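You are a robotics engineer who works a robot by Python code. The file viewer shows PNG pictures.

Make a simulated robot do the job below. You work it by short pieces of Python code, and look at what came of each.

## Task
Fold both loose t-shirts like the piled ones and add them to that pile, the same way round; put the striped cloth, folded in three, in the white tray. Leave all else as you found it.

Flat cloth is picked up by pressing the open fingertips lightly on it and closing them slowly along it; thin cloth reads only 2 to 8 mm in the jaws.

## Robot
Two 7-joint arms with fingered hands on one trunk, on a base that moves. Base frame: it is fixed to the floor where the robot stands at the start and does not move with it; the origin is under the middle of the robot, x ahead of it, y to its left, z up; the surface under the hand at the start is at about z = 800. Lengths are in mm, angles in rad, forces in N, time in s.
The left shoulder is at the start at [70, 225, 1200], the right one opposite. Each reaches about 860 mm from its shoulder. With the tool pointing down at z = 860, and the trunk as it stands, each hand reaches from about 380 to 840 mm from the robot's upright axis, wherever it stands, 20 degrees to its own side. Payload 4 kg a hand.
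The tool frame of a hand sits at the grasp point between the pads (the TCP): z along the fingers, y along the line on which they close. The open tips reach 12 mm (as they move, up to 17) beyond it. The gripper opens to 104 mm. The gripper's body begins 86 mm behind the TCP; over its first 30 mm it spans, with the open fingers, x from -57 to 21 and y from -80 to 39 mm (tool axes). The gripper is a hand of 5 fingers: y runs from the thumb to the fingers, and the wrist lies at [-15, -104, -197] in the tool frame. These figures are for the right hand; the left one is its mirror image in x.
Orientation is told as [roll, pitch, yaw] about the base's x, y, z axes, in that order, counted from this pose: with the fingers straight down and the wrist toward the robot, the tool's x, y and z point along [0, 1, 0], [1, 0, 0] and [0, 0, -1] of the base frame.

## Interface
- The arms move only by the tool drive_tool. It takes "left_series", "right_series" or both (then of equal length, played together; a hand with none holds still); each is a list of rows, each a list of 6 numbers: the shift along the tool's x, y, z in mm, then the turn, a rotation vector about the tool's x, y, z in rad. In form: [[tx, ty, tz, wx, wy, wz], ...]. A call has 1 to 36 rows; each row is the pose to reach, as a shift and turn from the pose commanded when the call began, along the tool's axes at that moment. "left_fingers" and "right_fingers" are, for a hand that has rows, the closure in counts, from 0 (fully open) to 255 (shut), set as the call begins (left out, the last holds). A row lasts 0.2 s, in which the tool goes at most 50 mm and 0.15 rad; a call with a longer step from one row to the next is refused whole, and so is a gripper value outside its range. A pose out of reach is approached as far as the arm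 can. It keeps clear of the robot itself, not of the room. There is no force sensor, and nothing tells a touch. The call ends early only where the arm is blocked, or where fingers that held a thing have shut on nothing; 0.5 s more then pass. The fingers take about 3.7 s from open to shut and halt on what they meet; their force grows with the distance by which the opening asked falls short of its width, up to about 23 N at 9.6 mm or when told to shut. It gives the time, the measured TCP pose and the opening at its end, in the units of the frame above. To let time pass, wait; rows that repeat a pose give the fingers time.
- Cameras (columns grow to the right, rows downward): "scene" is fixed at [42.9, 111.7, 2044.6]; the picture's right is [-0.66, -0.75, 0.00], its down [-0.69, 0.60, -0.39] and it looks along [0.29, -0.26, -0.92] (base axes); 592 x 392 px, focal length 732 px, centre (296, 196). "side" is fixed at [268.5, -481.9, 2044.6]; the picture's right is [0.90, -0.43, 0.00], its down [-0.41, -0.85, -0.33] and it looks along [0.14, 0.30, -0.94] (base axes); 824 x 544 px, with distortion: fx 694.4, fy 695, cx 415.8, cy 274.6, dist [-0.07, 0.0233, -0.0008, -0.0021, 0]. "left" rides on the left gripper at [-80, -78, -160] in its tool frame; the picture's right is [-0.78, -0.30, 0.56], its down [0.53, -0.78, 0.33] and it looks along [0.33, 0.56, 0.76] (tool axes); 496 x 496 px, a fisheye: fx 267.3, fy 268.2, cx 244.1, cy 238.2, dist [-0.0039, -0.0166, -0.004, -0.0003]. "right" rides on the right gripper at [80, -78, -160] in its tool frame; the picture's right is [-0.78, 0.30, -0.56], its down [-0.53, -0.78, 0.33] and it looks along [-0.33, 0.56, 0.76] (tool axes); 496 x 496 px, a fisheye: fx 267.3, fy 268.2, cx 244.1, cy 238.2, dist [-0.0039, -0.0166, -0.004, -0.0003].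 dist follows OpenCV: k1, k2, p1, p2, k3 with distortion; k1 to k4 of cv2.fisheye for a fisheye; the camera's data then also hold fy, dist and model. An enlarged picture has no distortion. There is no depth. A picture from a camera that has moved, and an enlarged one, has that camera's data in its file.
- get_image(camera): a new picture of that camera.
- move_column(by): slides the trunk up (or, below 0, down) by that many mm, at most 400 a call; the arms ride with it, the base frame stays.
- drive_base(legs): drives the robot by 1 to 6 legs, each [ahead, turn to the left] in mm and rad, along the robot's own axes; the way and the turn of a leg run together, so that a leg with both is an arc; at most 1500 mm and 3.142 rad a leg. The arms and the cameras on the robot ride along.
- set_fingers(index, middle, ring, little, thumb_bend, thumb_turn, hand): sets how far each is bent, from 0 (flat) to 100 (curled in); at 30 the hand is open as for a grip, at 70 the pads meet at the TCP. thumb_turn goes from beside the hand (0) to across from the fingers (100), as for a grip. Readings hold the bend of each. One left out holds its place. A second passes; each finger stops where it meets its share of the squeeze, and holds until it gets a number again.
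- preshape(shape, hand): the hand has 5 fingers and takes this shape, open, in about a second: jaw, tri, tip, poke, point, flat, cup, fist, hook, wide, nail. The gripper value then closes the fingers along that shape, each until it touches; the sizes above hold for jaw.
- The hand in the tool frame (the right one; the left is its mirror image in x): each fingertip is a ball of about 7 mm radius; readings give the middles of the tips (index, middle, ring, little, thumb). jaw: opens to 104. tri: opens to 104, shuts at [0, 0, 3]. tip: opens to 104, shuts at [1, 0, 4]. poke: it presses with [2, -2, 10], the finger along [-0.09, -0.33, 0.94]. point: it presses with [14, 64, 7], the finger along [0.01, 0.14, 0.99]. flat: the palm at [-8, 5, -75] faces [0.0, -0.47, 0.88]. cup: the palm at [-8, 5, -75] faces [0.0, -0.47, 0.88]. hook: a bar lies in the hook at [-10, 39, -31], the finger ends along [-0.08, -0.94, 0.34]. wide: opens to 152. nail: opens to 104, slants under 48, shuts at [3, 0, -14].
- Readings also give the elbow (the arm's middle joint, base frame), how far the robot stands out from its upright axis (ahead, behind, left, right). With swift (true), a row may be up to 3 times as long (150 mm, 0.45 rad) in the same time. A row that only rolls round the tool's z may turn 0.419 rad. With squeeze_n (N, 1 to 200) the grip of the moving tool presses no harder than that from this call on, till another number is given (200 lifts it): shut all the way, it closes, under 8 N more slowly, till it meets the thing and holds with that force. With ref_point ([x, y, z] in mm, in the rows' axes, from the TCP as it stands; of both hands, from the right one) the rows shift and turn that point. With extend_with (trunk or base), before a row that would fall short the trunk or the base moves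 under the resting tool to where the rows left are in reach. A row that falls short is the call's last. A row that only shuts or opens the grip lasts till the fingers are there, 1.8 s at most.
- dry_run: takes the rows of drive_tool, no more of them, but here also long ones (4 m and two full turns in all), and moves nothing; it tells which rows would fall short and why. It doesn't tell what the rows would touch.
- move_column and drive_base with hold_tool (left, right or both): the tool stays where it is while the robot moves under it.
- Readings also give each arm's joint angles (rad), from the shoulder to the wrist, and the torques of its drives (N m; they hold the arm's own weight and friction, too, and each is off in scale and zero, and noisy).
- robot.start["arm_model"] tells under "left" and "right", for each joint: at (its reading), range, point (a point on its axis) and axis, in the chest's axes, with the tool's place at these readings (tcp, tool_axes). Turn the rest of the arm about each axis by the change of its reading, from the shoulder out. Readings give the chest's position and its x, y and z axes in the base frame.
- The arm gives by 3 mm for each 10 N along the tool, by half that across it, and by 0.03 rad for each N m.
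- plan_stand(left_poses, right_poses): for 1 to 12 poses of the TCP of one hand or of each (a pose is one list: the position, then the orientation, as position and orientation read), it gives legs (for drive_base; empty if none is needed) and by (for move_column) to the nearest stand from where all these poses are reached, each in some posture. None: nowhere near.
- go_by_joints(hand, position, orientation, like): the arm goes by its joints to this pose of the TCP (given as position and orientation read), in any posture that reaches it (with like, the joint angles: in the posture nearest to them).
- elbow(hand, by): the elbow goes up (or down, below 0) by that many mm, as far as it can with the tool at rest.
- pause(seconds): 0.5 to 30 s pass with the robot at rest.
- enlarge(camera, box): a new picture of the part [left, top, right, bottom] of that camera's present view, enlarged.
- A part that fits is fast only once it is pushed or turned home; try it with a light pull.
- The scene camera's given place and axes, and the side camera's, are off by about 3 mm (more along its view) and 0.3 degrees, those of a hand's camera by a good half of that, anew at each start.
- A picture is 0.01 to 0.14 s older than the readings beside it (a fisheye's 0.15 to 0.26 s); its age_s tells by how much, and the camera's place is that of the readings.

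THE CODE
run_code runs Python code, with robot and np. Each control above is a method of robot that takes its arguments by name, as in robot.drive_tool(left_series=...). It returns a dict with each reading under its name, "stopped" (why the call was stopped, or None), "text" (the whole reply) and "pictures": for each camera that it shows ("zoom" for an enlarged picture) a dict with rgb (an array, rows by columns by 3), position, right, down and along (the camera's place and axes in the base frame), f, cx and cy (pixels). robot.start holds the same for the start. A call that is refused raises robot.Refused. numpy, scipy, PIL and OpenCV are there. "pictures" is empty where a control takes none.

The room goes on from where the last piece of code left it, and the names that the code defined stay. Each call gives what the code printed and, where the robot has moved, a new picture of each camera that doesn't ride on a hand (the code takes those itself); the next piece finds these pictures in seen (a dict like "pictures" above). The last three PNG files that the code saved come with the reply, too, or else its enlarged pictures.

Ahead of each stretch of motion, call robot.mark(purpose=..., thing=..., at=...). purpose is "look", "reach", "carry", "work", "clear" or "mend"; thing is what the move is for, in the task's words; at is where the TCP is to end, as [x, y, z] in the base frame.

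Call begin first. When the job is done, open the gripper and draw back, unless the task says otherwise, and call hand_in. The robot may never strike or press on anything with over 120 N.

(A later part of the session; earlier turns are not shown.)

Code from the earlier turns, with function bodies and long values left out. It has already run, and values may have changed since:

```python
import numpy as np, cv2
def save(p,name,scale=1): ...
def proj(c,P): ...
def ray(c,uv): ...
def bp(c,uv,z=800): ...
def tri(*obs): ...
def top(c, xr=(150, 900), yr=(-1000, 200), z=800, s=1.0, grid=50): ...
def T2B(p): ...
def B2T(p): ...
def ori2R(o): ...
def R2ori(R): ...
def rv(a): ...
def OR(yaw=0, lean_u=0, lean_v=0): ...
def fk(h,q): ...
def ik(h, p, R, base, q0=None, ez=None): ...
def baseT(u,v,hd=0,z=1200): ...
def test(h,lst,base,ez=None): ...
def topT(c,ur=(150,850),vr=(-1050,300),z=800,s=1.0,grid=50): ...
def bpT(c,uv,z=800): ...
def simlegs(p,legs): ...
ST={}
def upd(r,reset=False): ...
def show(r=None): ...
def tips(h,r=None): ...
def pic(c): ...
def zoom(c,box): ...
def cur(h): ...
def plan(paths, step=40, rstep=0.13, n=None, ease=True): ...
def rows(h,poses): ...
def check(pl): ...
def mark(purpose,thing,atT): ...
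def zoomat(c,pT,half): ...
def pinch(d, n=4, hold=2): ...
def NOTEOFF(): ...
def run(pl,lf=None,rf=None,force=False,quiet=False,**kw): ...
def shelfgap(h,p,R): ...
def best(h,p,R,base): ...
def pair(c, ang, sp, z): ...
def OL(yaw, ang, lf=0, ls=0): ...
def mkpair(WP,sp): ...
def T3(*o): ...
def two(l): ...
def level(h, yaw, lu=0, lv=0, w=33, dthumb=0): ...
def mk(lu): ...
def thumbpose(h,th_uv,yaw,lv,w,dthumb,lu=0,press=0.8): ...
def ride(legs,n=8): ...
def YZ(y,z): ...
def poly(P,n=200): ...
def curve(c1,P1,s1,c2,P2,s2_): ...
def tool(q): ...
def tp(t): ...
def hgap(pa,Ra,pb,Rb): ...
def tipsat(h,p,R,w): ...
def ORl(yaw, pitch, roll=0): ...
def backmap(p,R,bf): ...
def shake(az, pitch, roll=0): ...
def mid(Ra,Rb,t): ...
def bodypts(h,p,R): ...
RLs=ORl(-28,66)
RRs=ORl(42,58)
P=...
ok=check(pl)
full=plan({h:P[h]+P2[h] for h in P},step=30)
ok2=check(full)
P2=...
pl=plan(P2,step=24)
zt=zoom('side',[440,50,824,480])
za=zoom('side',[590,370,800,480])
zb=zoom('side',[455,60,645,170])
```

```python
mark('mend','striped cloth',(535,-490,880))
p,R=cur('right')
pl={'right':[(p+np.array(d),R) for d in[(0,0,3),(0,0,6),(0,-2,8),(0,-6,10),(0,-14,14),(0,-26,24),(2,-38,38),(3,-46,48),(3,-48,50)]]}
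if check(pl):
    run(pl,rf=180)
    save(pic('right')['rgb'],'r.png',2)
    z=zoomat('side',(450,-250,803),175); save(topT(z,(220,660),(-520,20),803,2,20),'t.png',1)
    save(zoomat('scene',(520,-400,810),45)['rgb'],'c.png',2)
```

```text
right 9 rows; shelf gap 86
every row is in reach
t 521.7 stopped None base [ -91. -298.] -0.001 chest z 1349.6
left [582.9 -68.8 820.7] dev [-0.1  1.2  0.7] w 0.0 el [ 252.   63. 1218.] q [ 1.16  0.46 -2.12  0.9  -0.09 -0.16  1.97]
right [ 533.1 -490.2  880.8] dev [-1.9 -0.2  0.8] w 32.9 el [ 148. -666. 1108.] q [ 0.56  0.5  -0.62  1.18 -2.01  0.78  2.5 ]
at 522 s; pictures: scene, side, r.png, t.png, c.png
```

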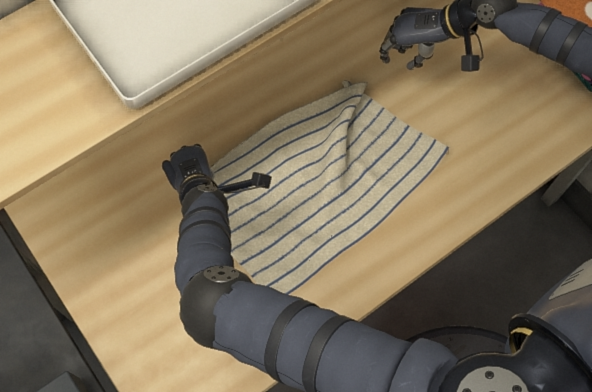

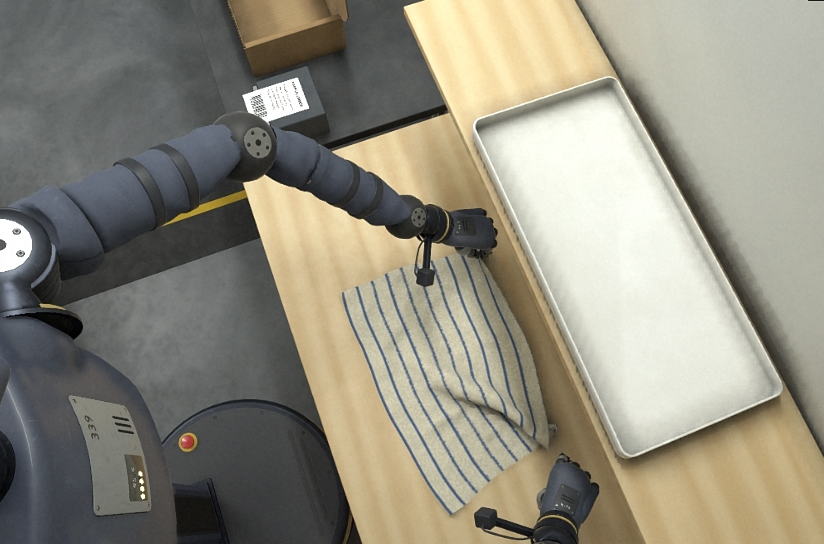

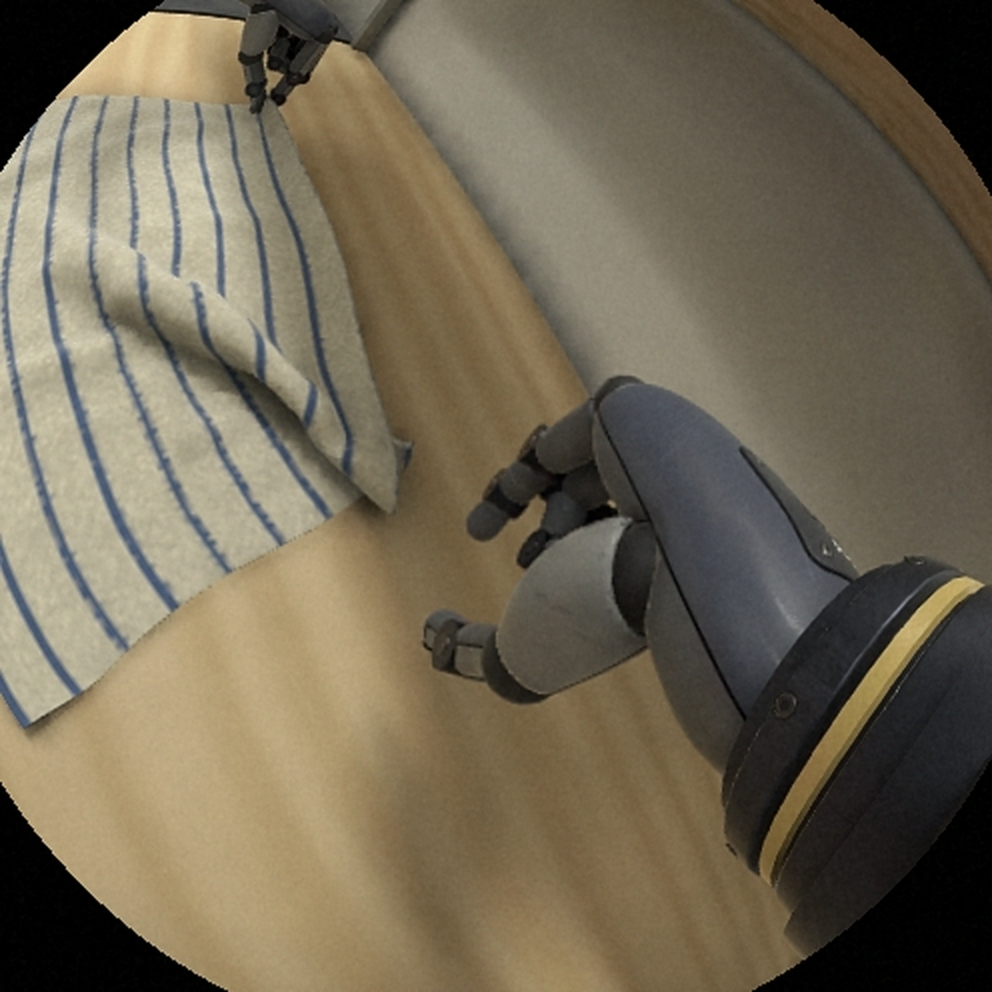

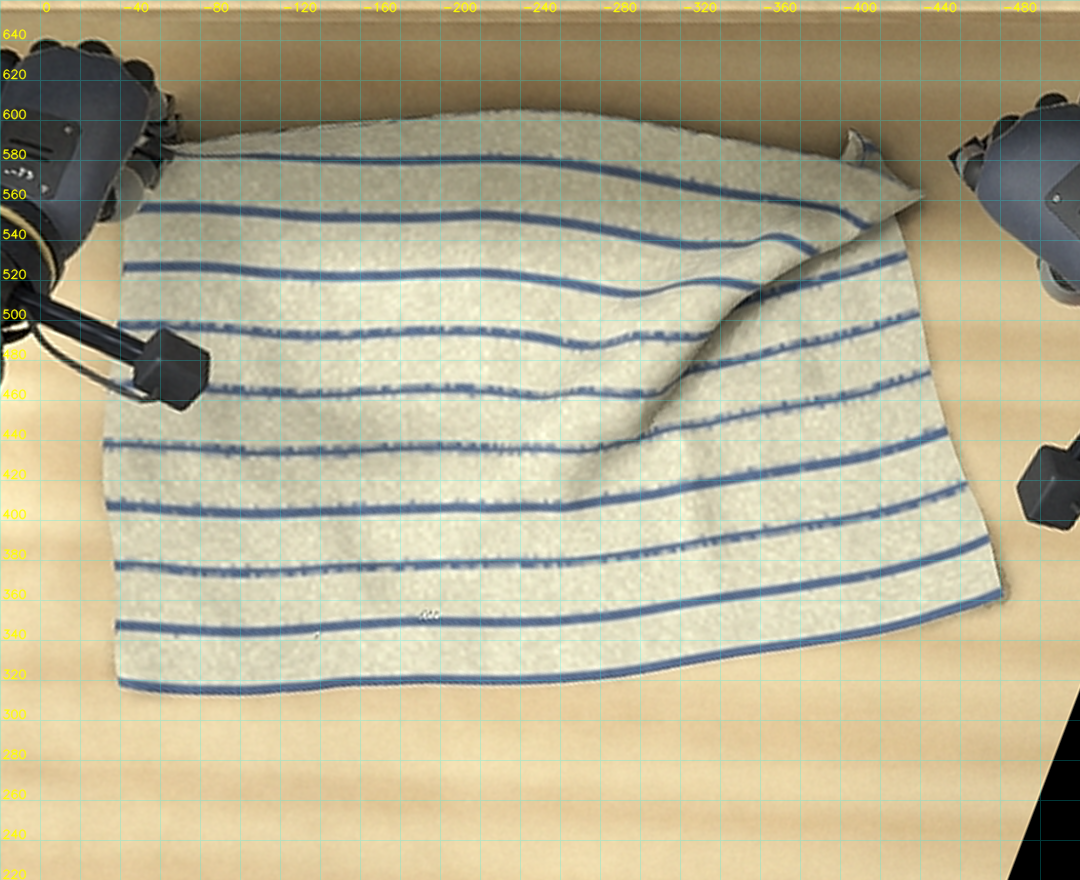

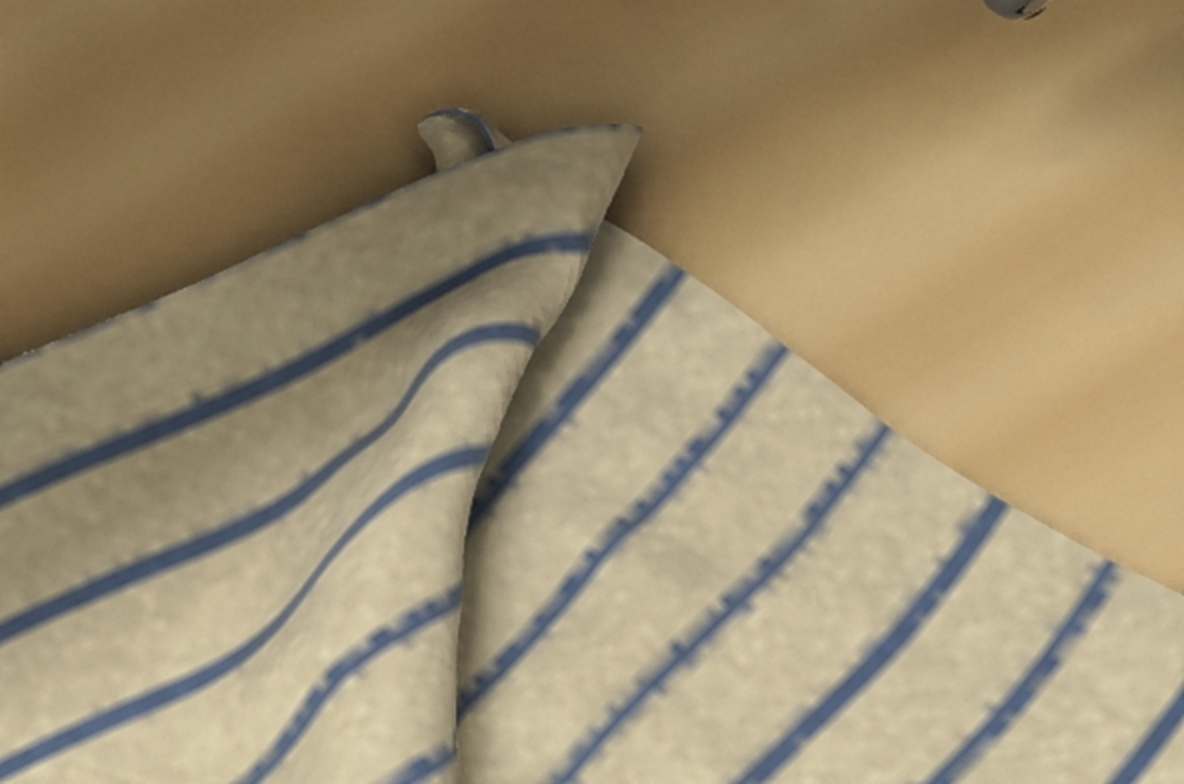

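```python
zr=zoom('right',[160,195,235,270]); save(zr['rgb'],'r.png',2)
zd=zoomat('side',(565,-420,812),26); save(zd['rgb'],'d.png',1.4)
zc=zoomat('scene',(565,-420,812),22); save(zc['rgb'],'c.png',2)
```

```text
at 522 s; pictures: r.png, d.png, c.png
```

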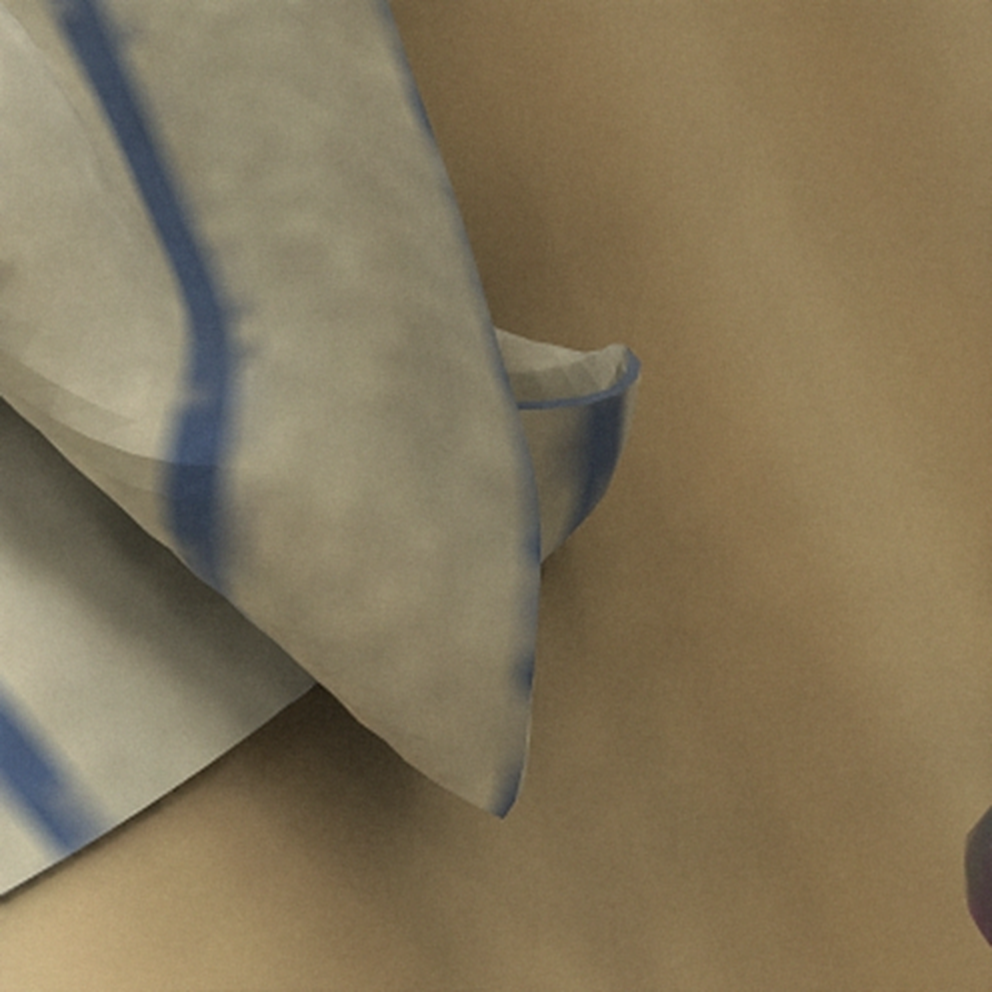

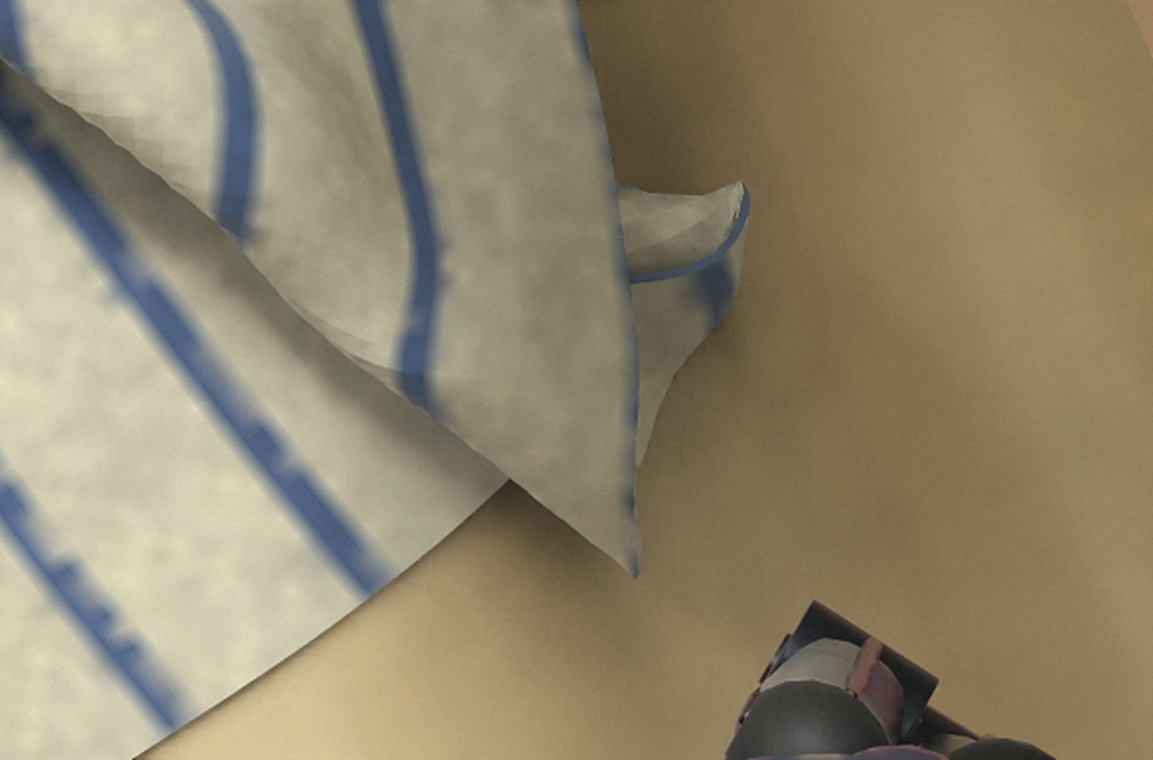

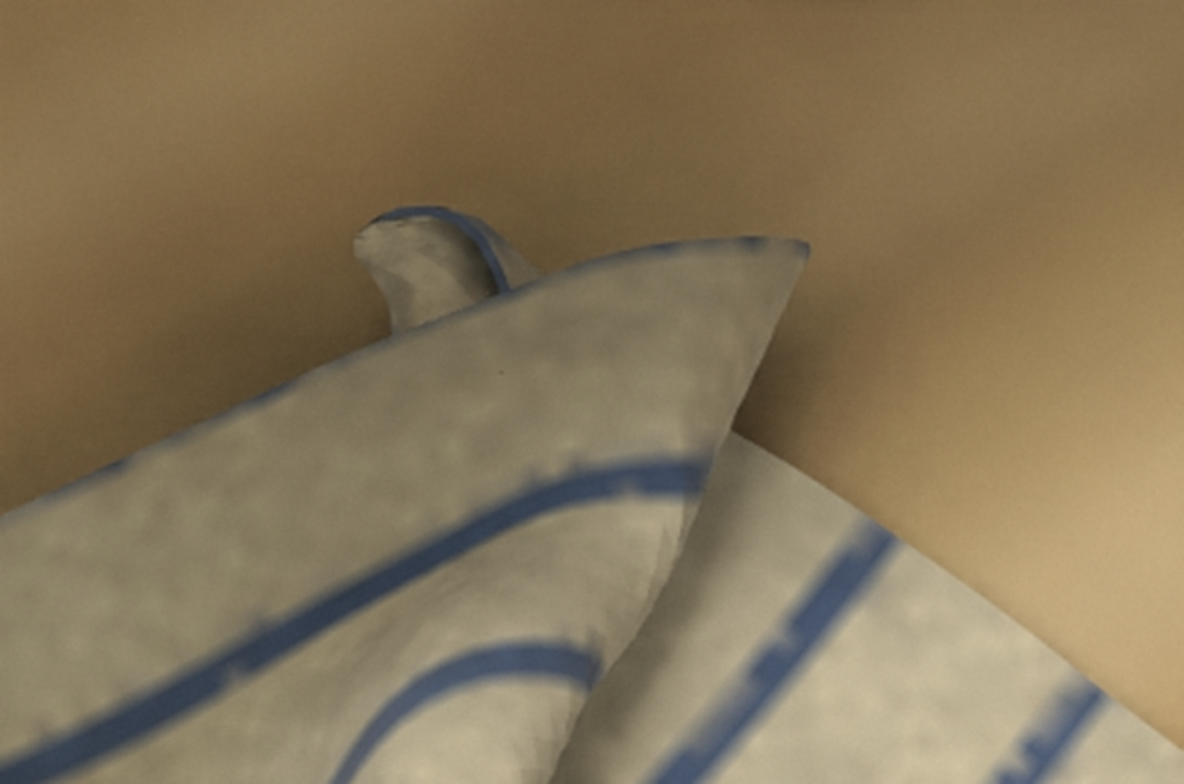

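```python
z1=zoomat('side',(335,-60,803),35); save(topT(z1,(290,390),(-110,-10),803,7,10),'a.png',1)
z2=zoomat('side',(380,-460,803),35); save(topT(z2,(330,430),(-510,-410),803,7,10),'b.png',1)
save(topT(pic('right'),(330,430),(-510,-410),803,7,10),'c.png',1)
```

```text
at 522 s; pictures: a.png, b.png, c.png
```

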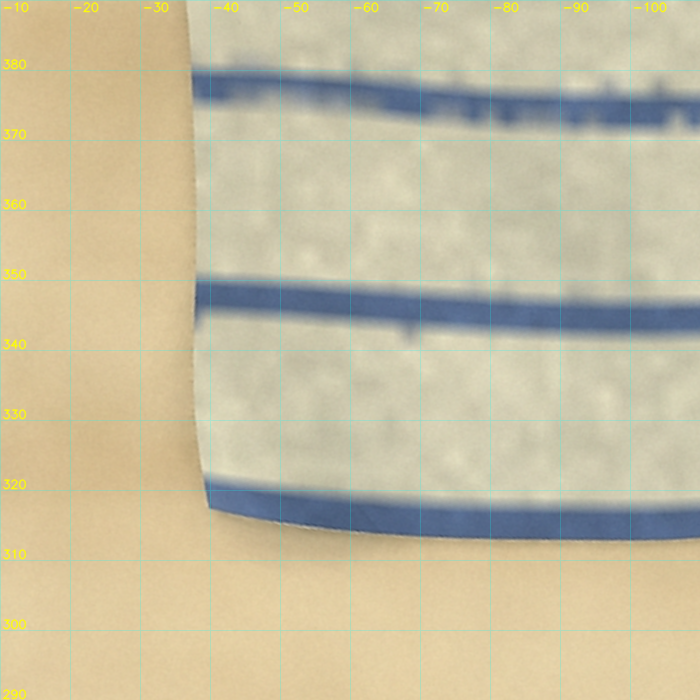

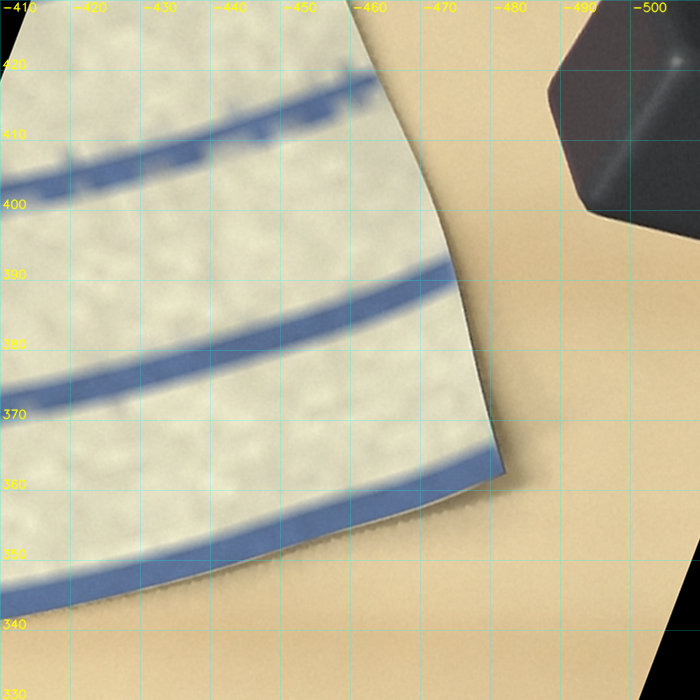

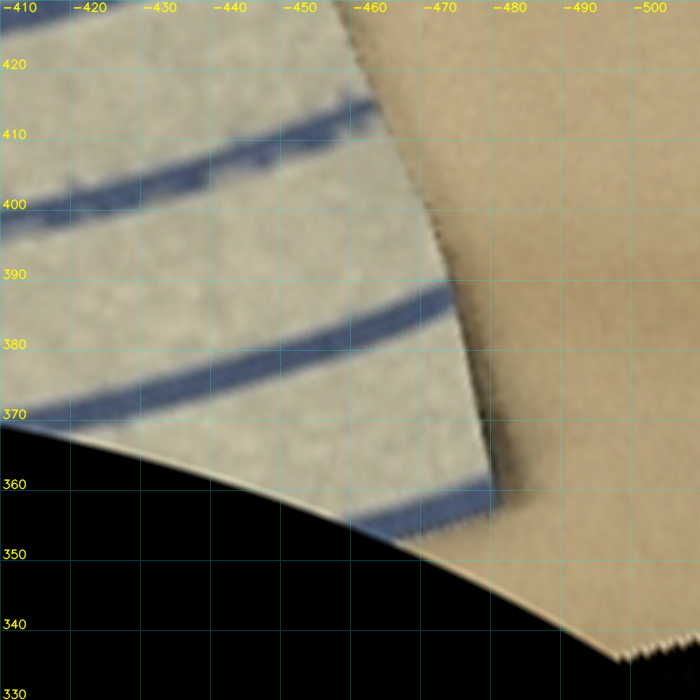

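```python
gL=np.array([340,-53.5,810.6]); RgL=ORl(0,0); gR=np.array([381,-460.5,810.6]); RgR=ORl(17,0)
mark('mend','striped cloth',gR)
p,R=cur('left'); pR,RR=cur('right')
pl=plan({'left':[(p+[6,0,2],None),(p+[8,2,32],None),((480,-58,872),ORl(-8,4)),(gL+[8,0,42],RgL),(gL+[0,0,20],RgL)],
         'right':[(pR+[-14,2,0],ORl(40,7)),(pR+[-34,4,0],ORl(36,6)),((450,-476,872),ORl(28,3)),(gR+[4,0,42],RgR),(gR+[0,0,20],RgR)]},step=26)
pl={h:[(p+np.array([k*2,0,0]),R) if h=='left' else (pR,RR) for k in(1,2)]+pl[h][1:] for h in pl}
if check(pl):
    run(pl,lf=188,rf=188)
    for h in('left','right'): print(np.round(tips(h)[[0,4]],1))
    save(topT(pic('left'),(290,390),(-110,-10),803,7,10),'a.png',1); save(topT(pic('right'),(330,430),(-510,-410),803,7,10),'b.png',1)
```

```text
left 15 rows; shelf gap 93
right 15 rows; shelf gap 86
hand gap 218
every row is in reach
t 527.9 stopped None base [ -91. -298.] -0.001 chest z 1349.8
left [340.2 -53.3 831.4] dev [0.2 0.2 0.8] w 28.2 el [ 167.  179. 1238.] q [ 1.08  0.9  -2.11  1.87 -0.   -0.9   1.9 ]
right [ 378.6 -460.2  831.3] dev [-2.4  0.3  0.7] w 27.7 el [ 214. -723. 1239.] q [ 1.18  0.72 -2.14  1.74  0.09 -0.72  1.7 ]
[[361.9 -53.2 827.3]
 [318.3 -53.8 827.7]]
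[[ 399.1 -453.9  827.4]
 [ 358.  -467.1  828.4]]
at 528 s; pictures: scene, side, a.png, b.png
```

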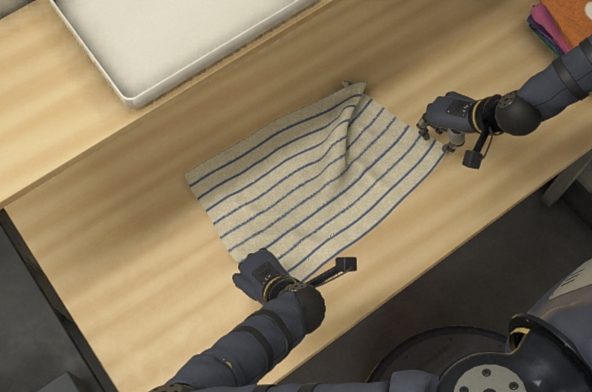

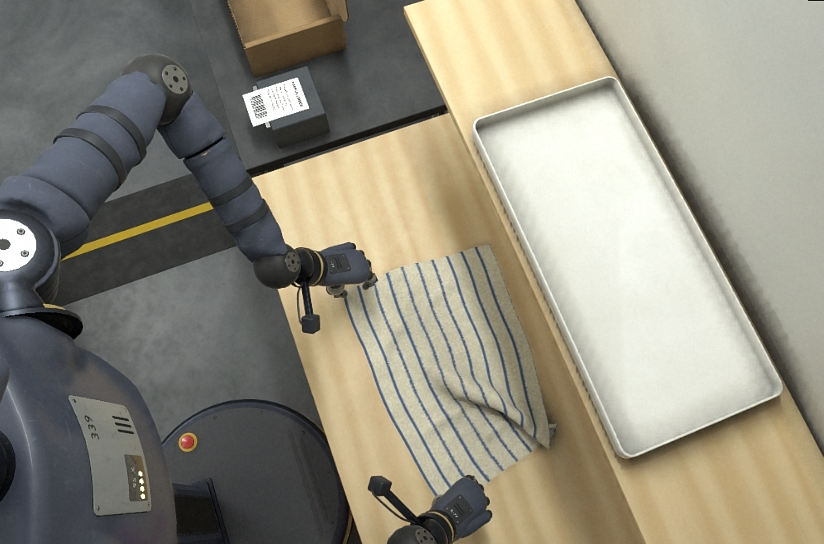

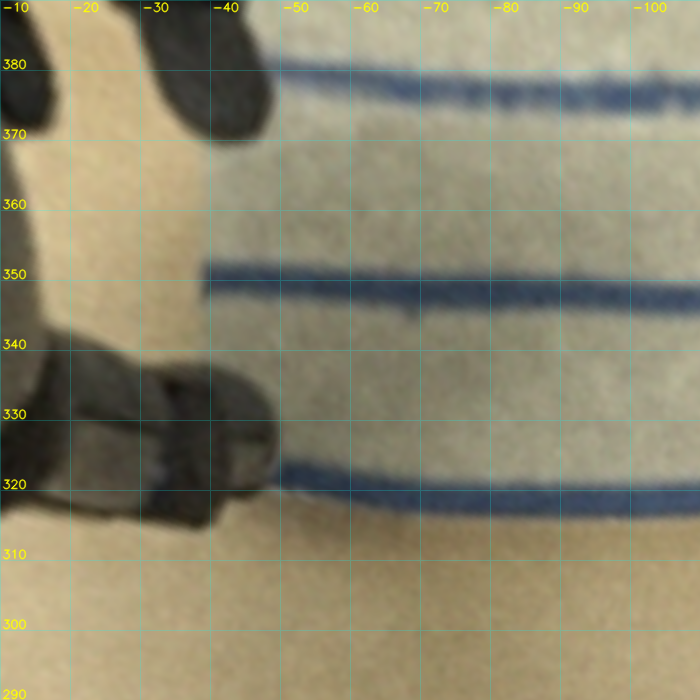

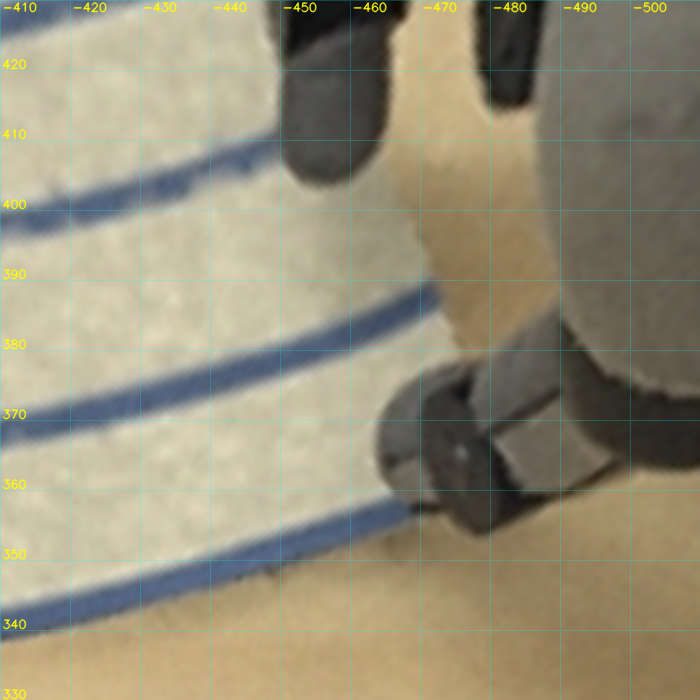

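```python
gL=np.array([343,-54,810.4]); gR=np.array([382,-460,810.4])
run(plan({'left':[(gL,RgL)],'right':[(gR,RgR)]},step=9))
for h in('left','right'): print(np.round(tips(h)[[0,4]],1))
pinch({'left':(0,0,1.2),'right':(0,0,1.2)},n=5,hold=2)
pl=plan({'left':[((343,-55,852),RgL)],'right':[((378,-459,852),RgR)]},step=14)
run(pl)
save(zoomat('left',(343,-55,845),70)['rgb'],'l.png',1.6); save(zoomat('right',(378,-459,845),70)['rgb'],'r.png',1.6)
```

```text
t 529.0 stopped None base [ -91. -298.] -0.001 chest z 1350.3
left [343.  -53.7 812.9] dev [0.  0.3 2.5] w 28.3 el [ 173.  170. 1229.] q [ 1.06  0.86 -2.12  1.8  -0.03 -0.88  1.94]
right [ 379.7 -459.7  812.6] dev [-2.3  0.3  2.2] w 27.9 el [ 212. -716. 1226.] q [ 1.12  0.69 -2.13  1.67  0.06 -0.69  1.72]
[[364.8 -53.7 808.8]
 [321.3 -52.8 809.3]]
[[ 398.4 -453.9  808.4]
 [ 359.1 -466.6  809.7]]
t 532.4 stopped None base [ -91. -298.] -0.001 chest z 1350.1
left [344.  -53.9 813.8] dev [1.  0.1 2.2] w 0.0 el [ 172.  171. 1229.] q [ 1.06  0.86 -2.12  1.8  -0.03 -0.88  1.93]
right [ 379.9 -459.6  812.6] dev [-2.1  0.4  1. ] w 0.0 el [ 212. -716. 1226.] q [ 1.12  0.69 -2.13  1.68  0.06 -0.69  1.71]
t 533.9 stopped None base [ -91. -298.] -0.001 chest z 1350.7
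left [342.9 -54.7 852.9] dev [-0.1  0.3  0.9] w 0.0 el [ 166.  184. 1252.] q [ 1.13  0.93 -2.11  1.93  0.04 -0.92  1.86]
right [ 376.2 -458.4  852.8] dev [-1.8  0.6  0.8] w 0.0 el [ 214. -729. 1253.] q [ 1.22  0.74 -2.15  1.81  0.13 -0.75  1.68]
at 535 s; pictures: scene, side, l.png, r.png
```

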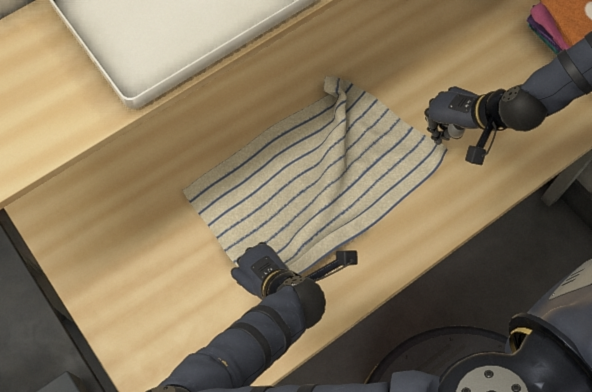

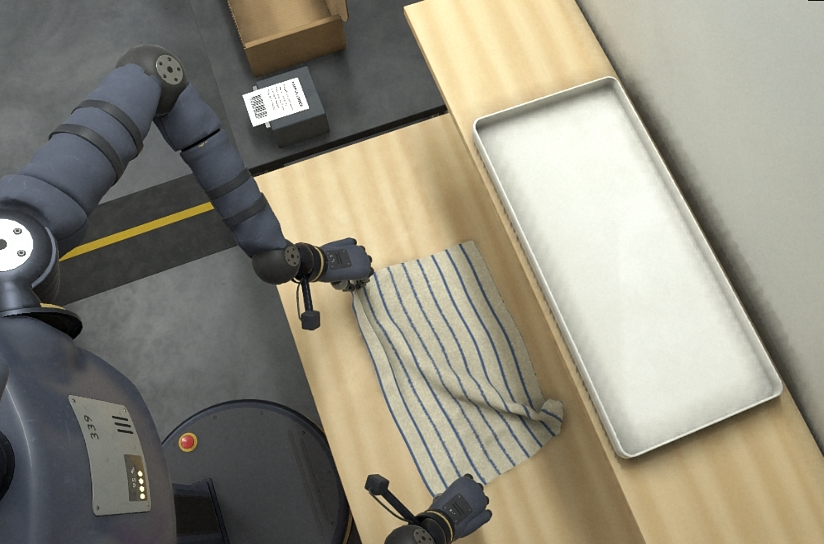

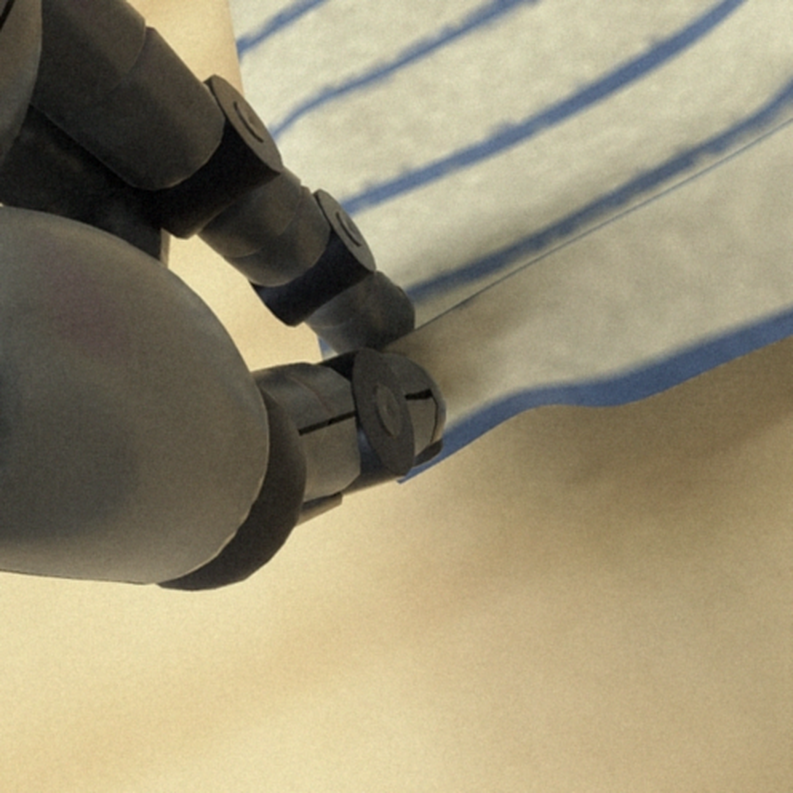

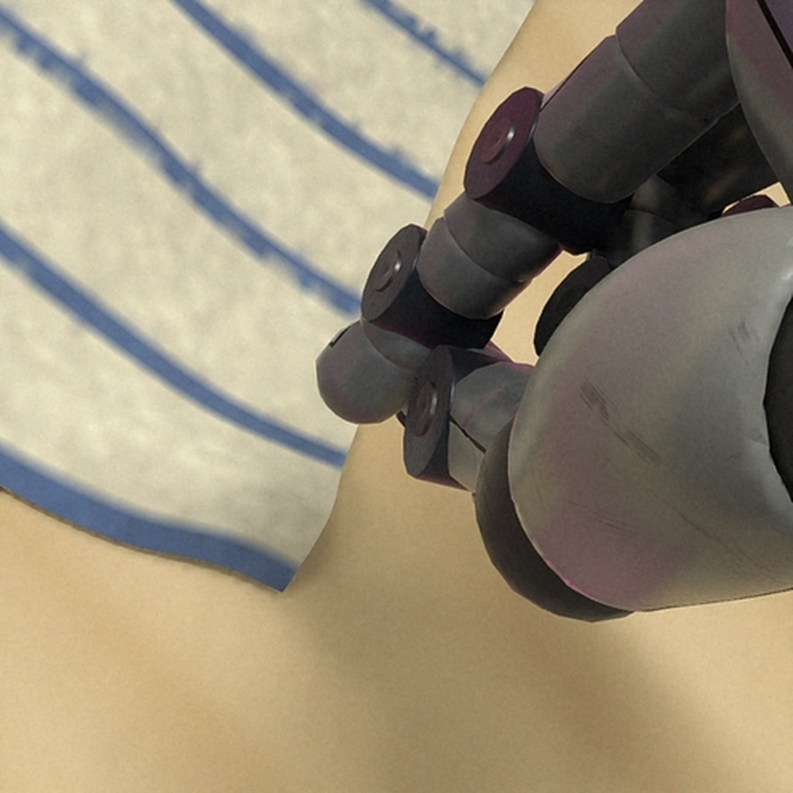

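```python
save(topT(pic('right'),(330,430),(-510,-410),803,7,10),'b.png',1)
z=zoomat('side',(450,-250,803),175); save(topT(z,(220,660),(-520,20),803,2,20),'t.png',1)
print(np.round(tips('right')[[0,4]],1),np.round(tips('left')[[0,4]],1))
```

```text
[[ 370.5 -456.5  851.9]
 [ 379.5 -465.3  853.2]] [[348.3 -55.7 848.1]
 [335.9 -55.  848. ]]
at 538 s; pictures: b.png, t.png
```

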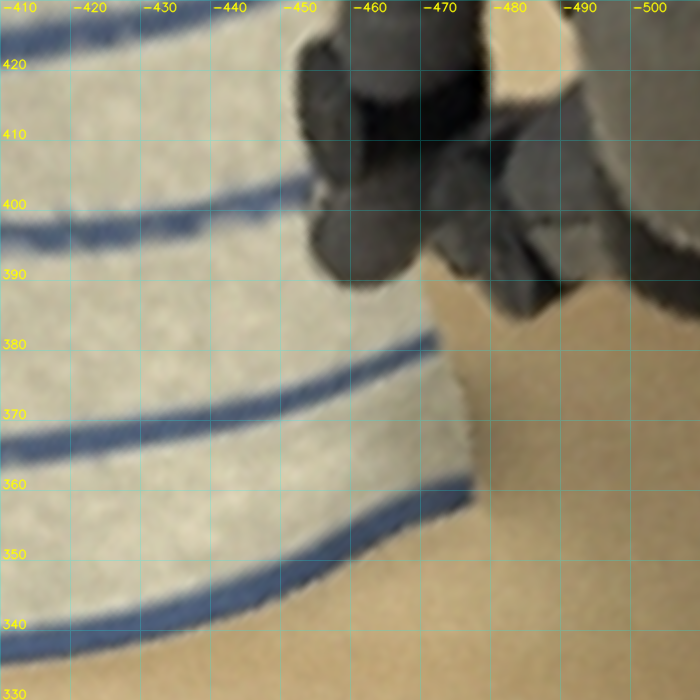

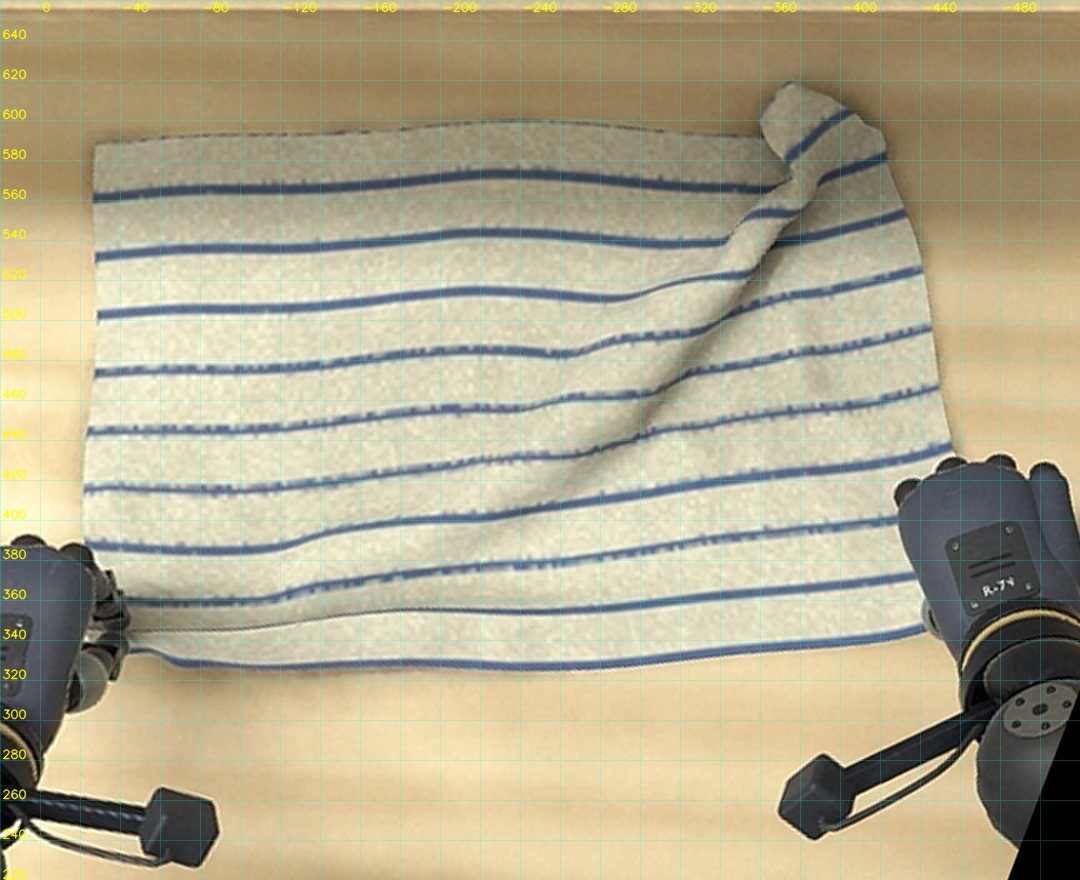

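```python
gR,RgR=thumbpose('right',(356.5,-456),15,3,33,0,press=2.0); print(gR)
mark('mend','striped cloth',gR)
r=robot.preshape(shape='jaw',hand='right'); upd(r)
p,R=cur('right')
pl=plan({'right':[(gR+[0,0,26],RgR)]},n=12,ease=False)
pl['right']=pl['right'][3::4]+[pl['right'][-1]]*0
run(pl,rf=174,quiet=True)
print(ST['right_grip_width'])
if ST['right_grip_width']>36:
    r=robot.pause(seconds=1.5); upd(r); print(ST['right_grip_width'])
run(plan({'right':[(gR,RgR)]},step=10)); print(np.round(tips('right'),1))
pinch({'right':(0,0,0.5)},n=6,hold=2)
run(plan({'right':[(gR+[-3,0,42],RgR)]},step=14))
save(zoomat('right',gR+[0,0,35],70)['rgb'],'r.png',1.6)
```

```text
[ 379.14522652 -450.11899409  810.22120207]
39.3
33.8
t 543.3 stopped None base [ -91. -298.] -0.001 chest z 1349.4
left [342.5 -54.5 852.8] dev [-0.5  0.5  0.8] w 0.0 el [ 166.  185. 1251.] q [ 1.13  0.93 -2.11  1.93  0.04 -0.92  1.86]
right [ 377.1 -449.3  813.1] dev [-2.   0.8  2.9] w 34.1 el [ 208. -717. 1219.] q [ 1.09  0.7  -2.1   1.69  0.   -0.7   1.8 ]
[[ 398.4 -436.7  809.4]
 [ 402.  -453.9  809.2]
 [ 407.4 -469.1  810.7]
 [ 413.9 -483.7  823.7]
 [ 353.3 -455.3  809.7]]
t 546.8 stopped None base [ -91. -298.] -0.001 chest z 1349.4
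left [342.4 -54.2 853. ] dev [-0.6  0.8  1. ] w 0.0 el [ 166.  185. 1251.] q [ 1.13  0.93 -2.11  1.93  0.04 -0.93  1.86]
right [ 376.3 -448.6  813.5] dev [-2.9  1.5  2.8] w 0.0 el [ 207. -717. 1219.] q [ 1.09  0.7  -2.1   1.69 -0.   -0.7   1.8 ]
t 548.1 stopped None base [ -91. -298.] -0.001 chest z 1349.8
left [342.7 -54.5 852.8] dev [-0.3  0.5  0.8] w 0.0 el [ 166.  185. 1251.] q [ 1.13  0.93 -2.11  1.93  0.04 -0.92  1.86]
right [ 373.6 -450.6  852.4] dev [-2.5 -0.5  0.2] w 0.0 el [ 207. -732. 1245.] q [ 1.18  0.75 -2.12  1.82  0.07 -0.75  1.75]
at 548 s; pictures: scene, side, r.png
```

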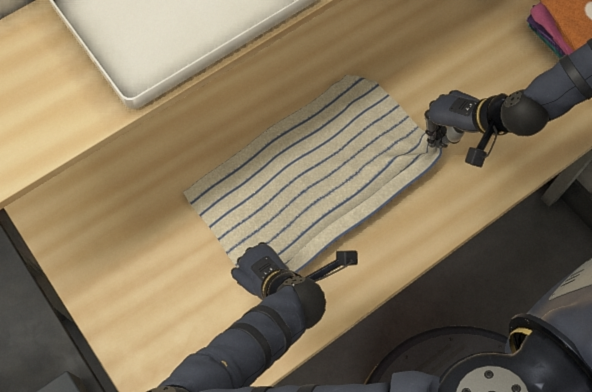

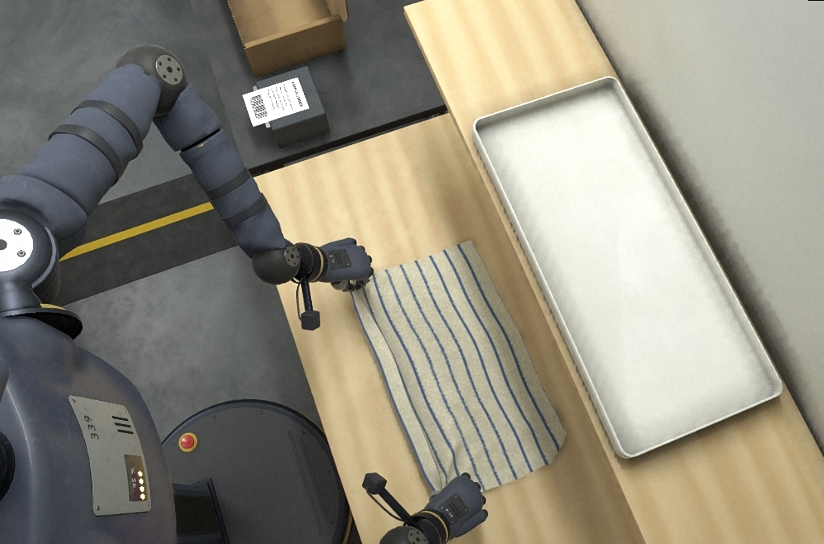

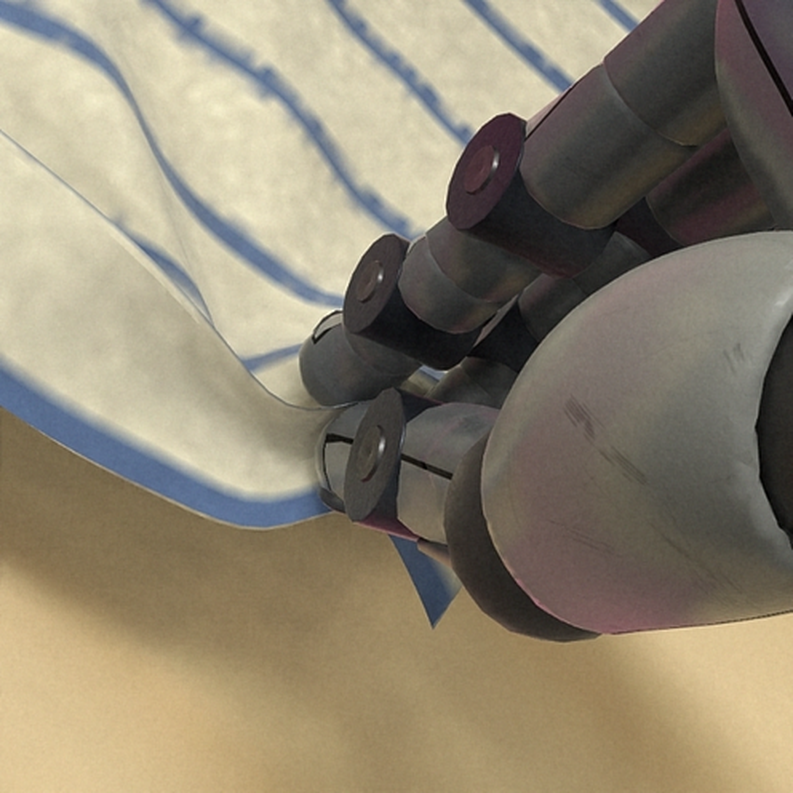

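```python
z=zoomat('side',(450,-250,803),175); save(topT(z,(220,660),(-520,20),803,2,20),'t.png',1)
zd=zoomat('side',(590,-430,806),26); save(zd['rgb'],'d.png',1.2)
zr=zoomat('right',(590,-430,806),30); save(zr['rgb'],'r.png',1.6)
```

```text
at 548 s; pictures: t.png, d.png, r.png
```

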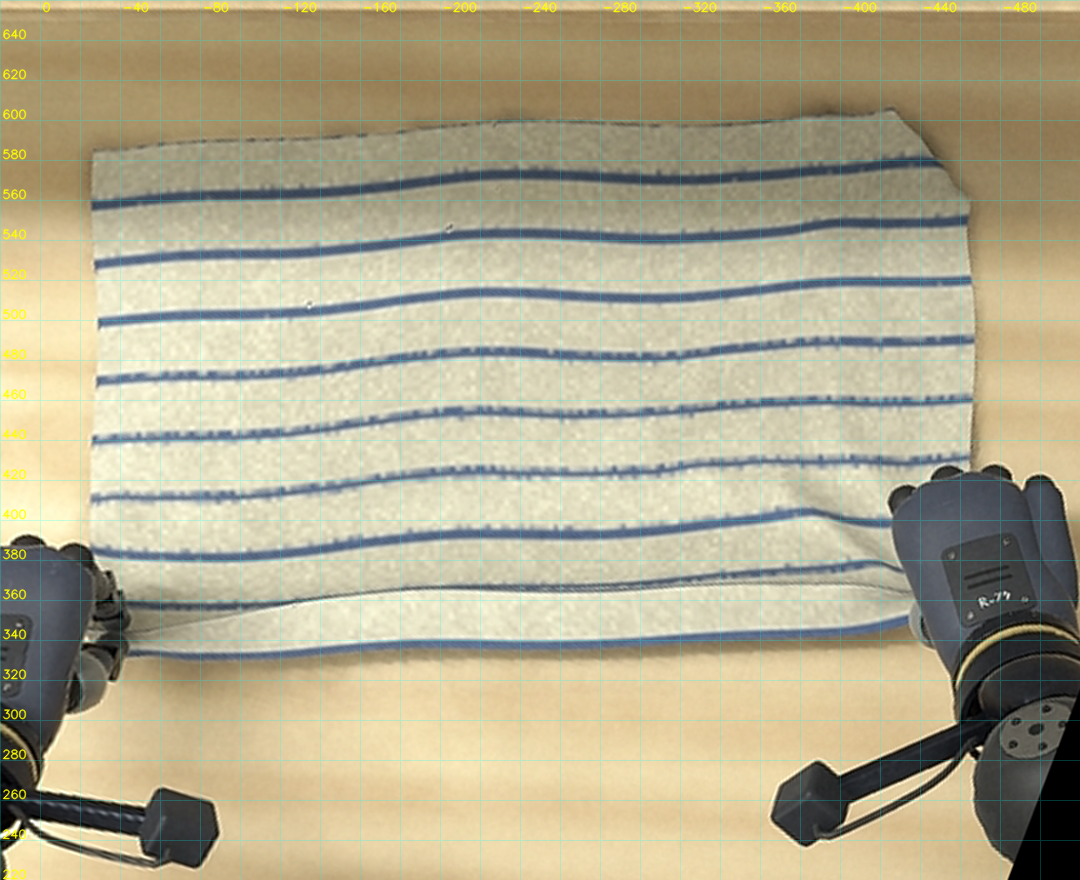

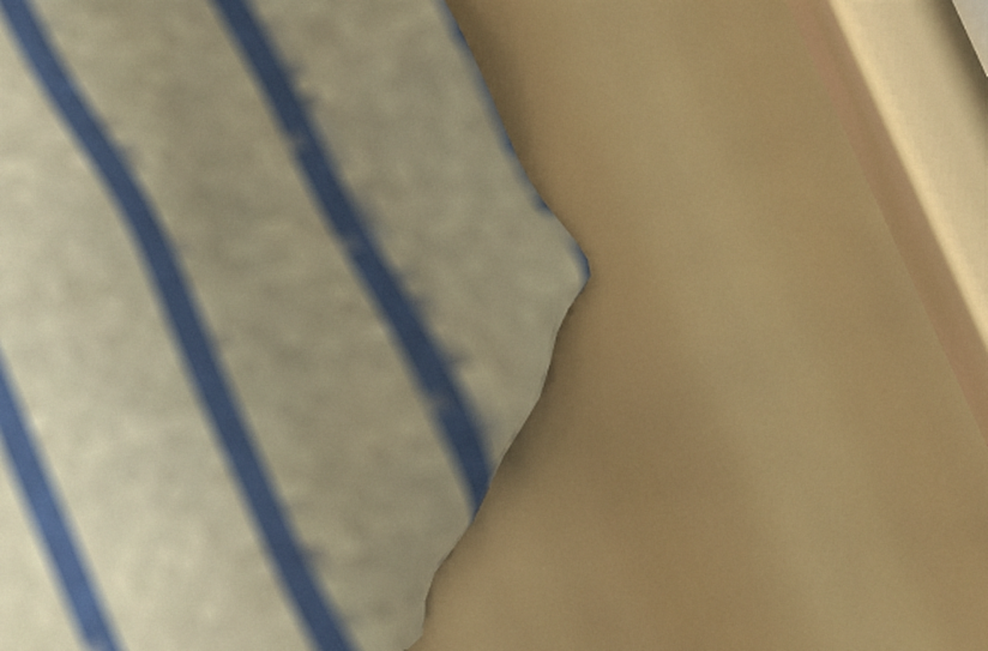

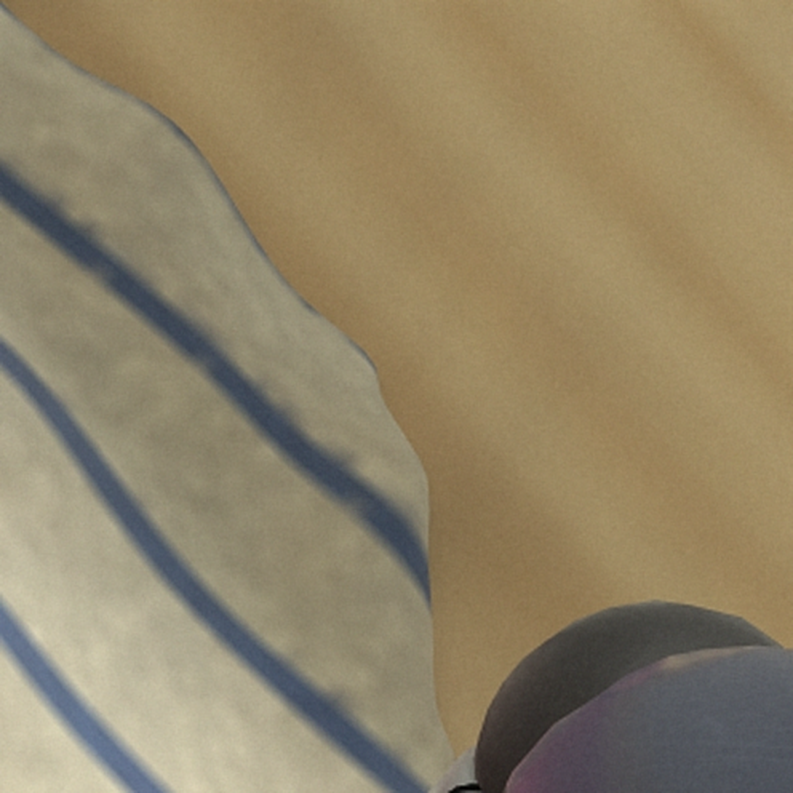

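```python
mark('work','striped cloth',(500,-450,816))
P={'left':[((350,-52,930),ORl(-10,14)),((338,-51,1020),ORl(-20,38)),((305,-50,1092),ORl(-26,58))],
   'right':[((368,-450,930),ORl(20,14)),((345,-450,1020),ORl(26,38)),((305,-449,1092),ORl(30,58))]}
pl=plan(P,step=22)
print([round(np.linalg.norm(a[0]-b[0])) for a,b in zip(pl['left'],pl['right'])])
if check(pl):
    run(pl); r=robot.pause(seconds=1.5); upd(r)
    l=pic('left'); rr=pic('right'); save(l['rgb'],'l.png',2); save(rr['rgb'],'r.png',2)
```

```text
[397, 397, 398, 398, 399, 399, 399, 399, 399, 399, 399, 399, 399, 399]
left 14 rows; shelf gap 180
right 14 rows; shelf gap 169
hand gap 216
every row is in reach
t 551.5 stopped None base [ -91. -298.] -0.001 chest z 1350.4
left [ 304.4  -50.3 1092.2] dev [-0.6 -0.3  0.2] w 0.0 el [   5.  259. 1321.] q [ 0.96  1.51 -2.05  2.28 -1.64 -1.02  2.53]
right [ 303.1 -449.4 1092.5] dev [-1.9 -0.4  0.5] w 0.0 el [  63. -830. 1277.] q [ 0.94  1.28 -2.03  2.35 -1.46 -1.03  2.26]
at 553 s; pictures: scene, side, l.png, r.png
```

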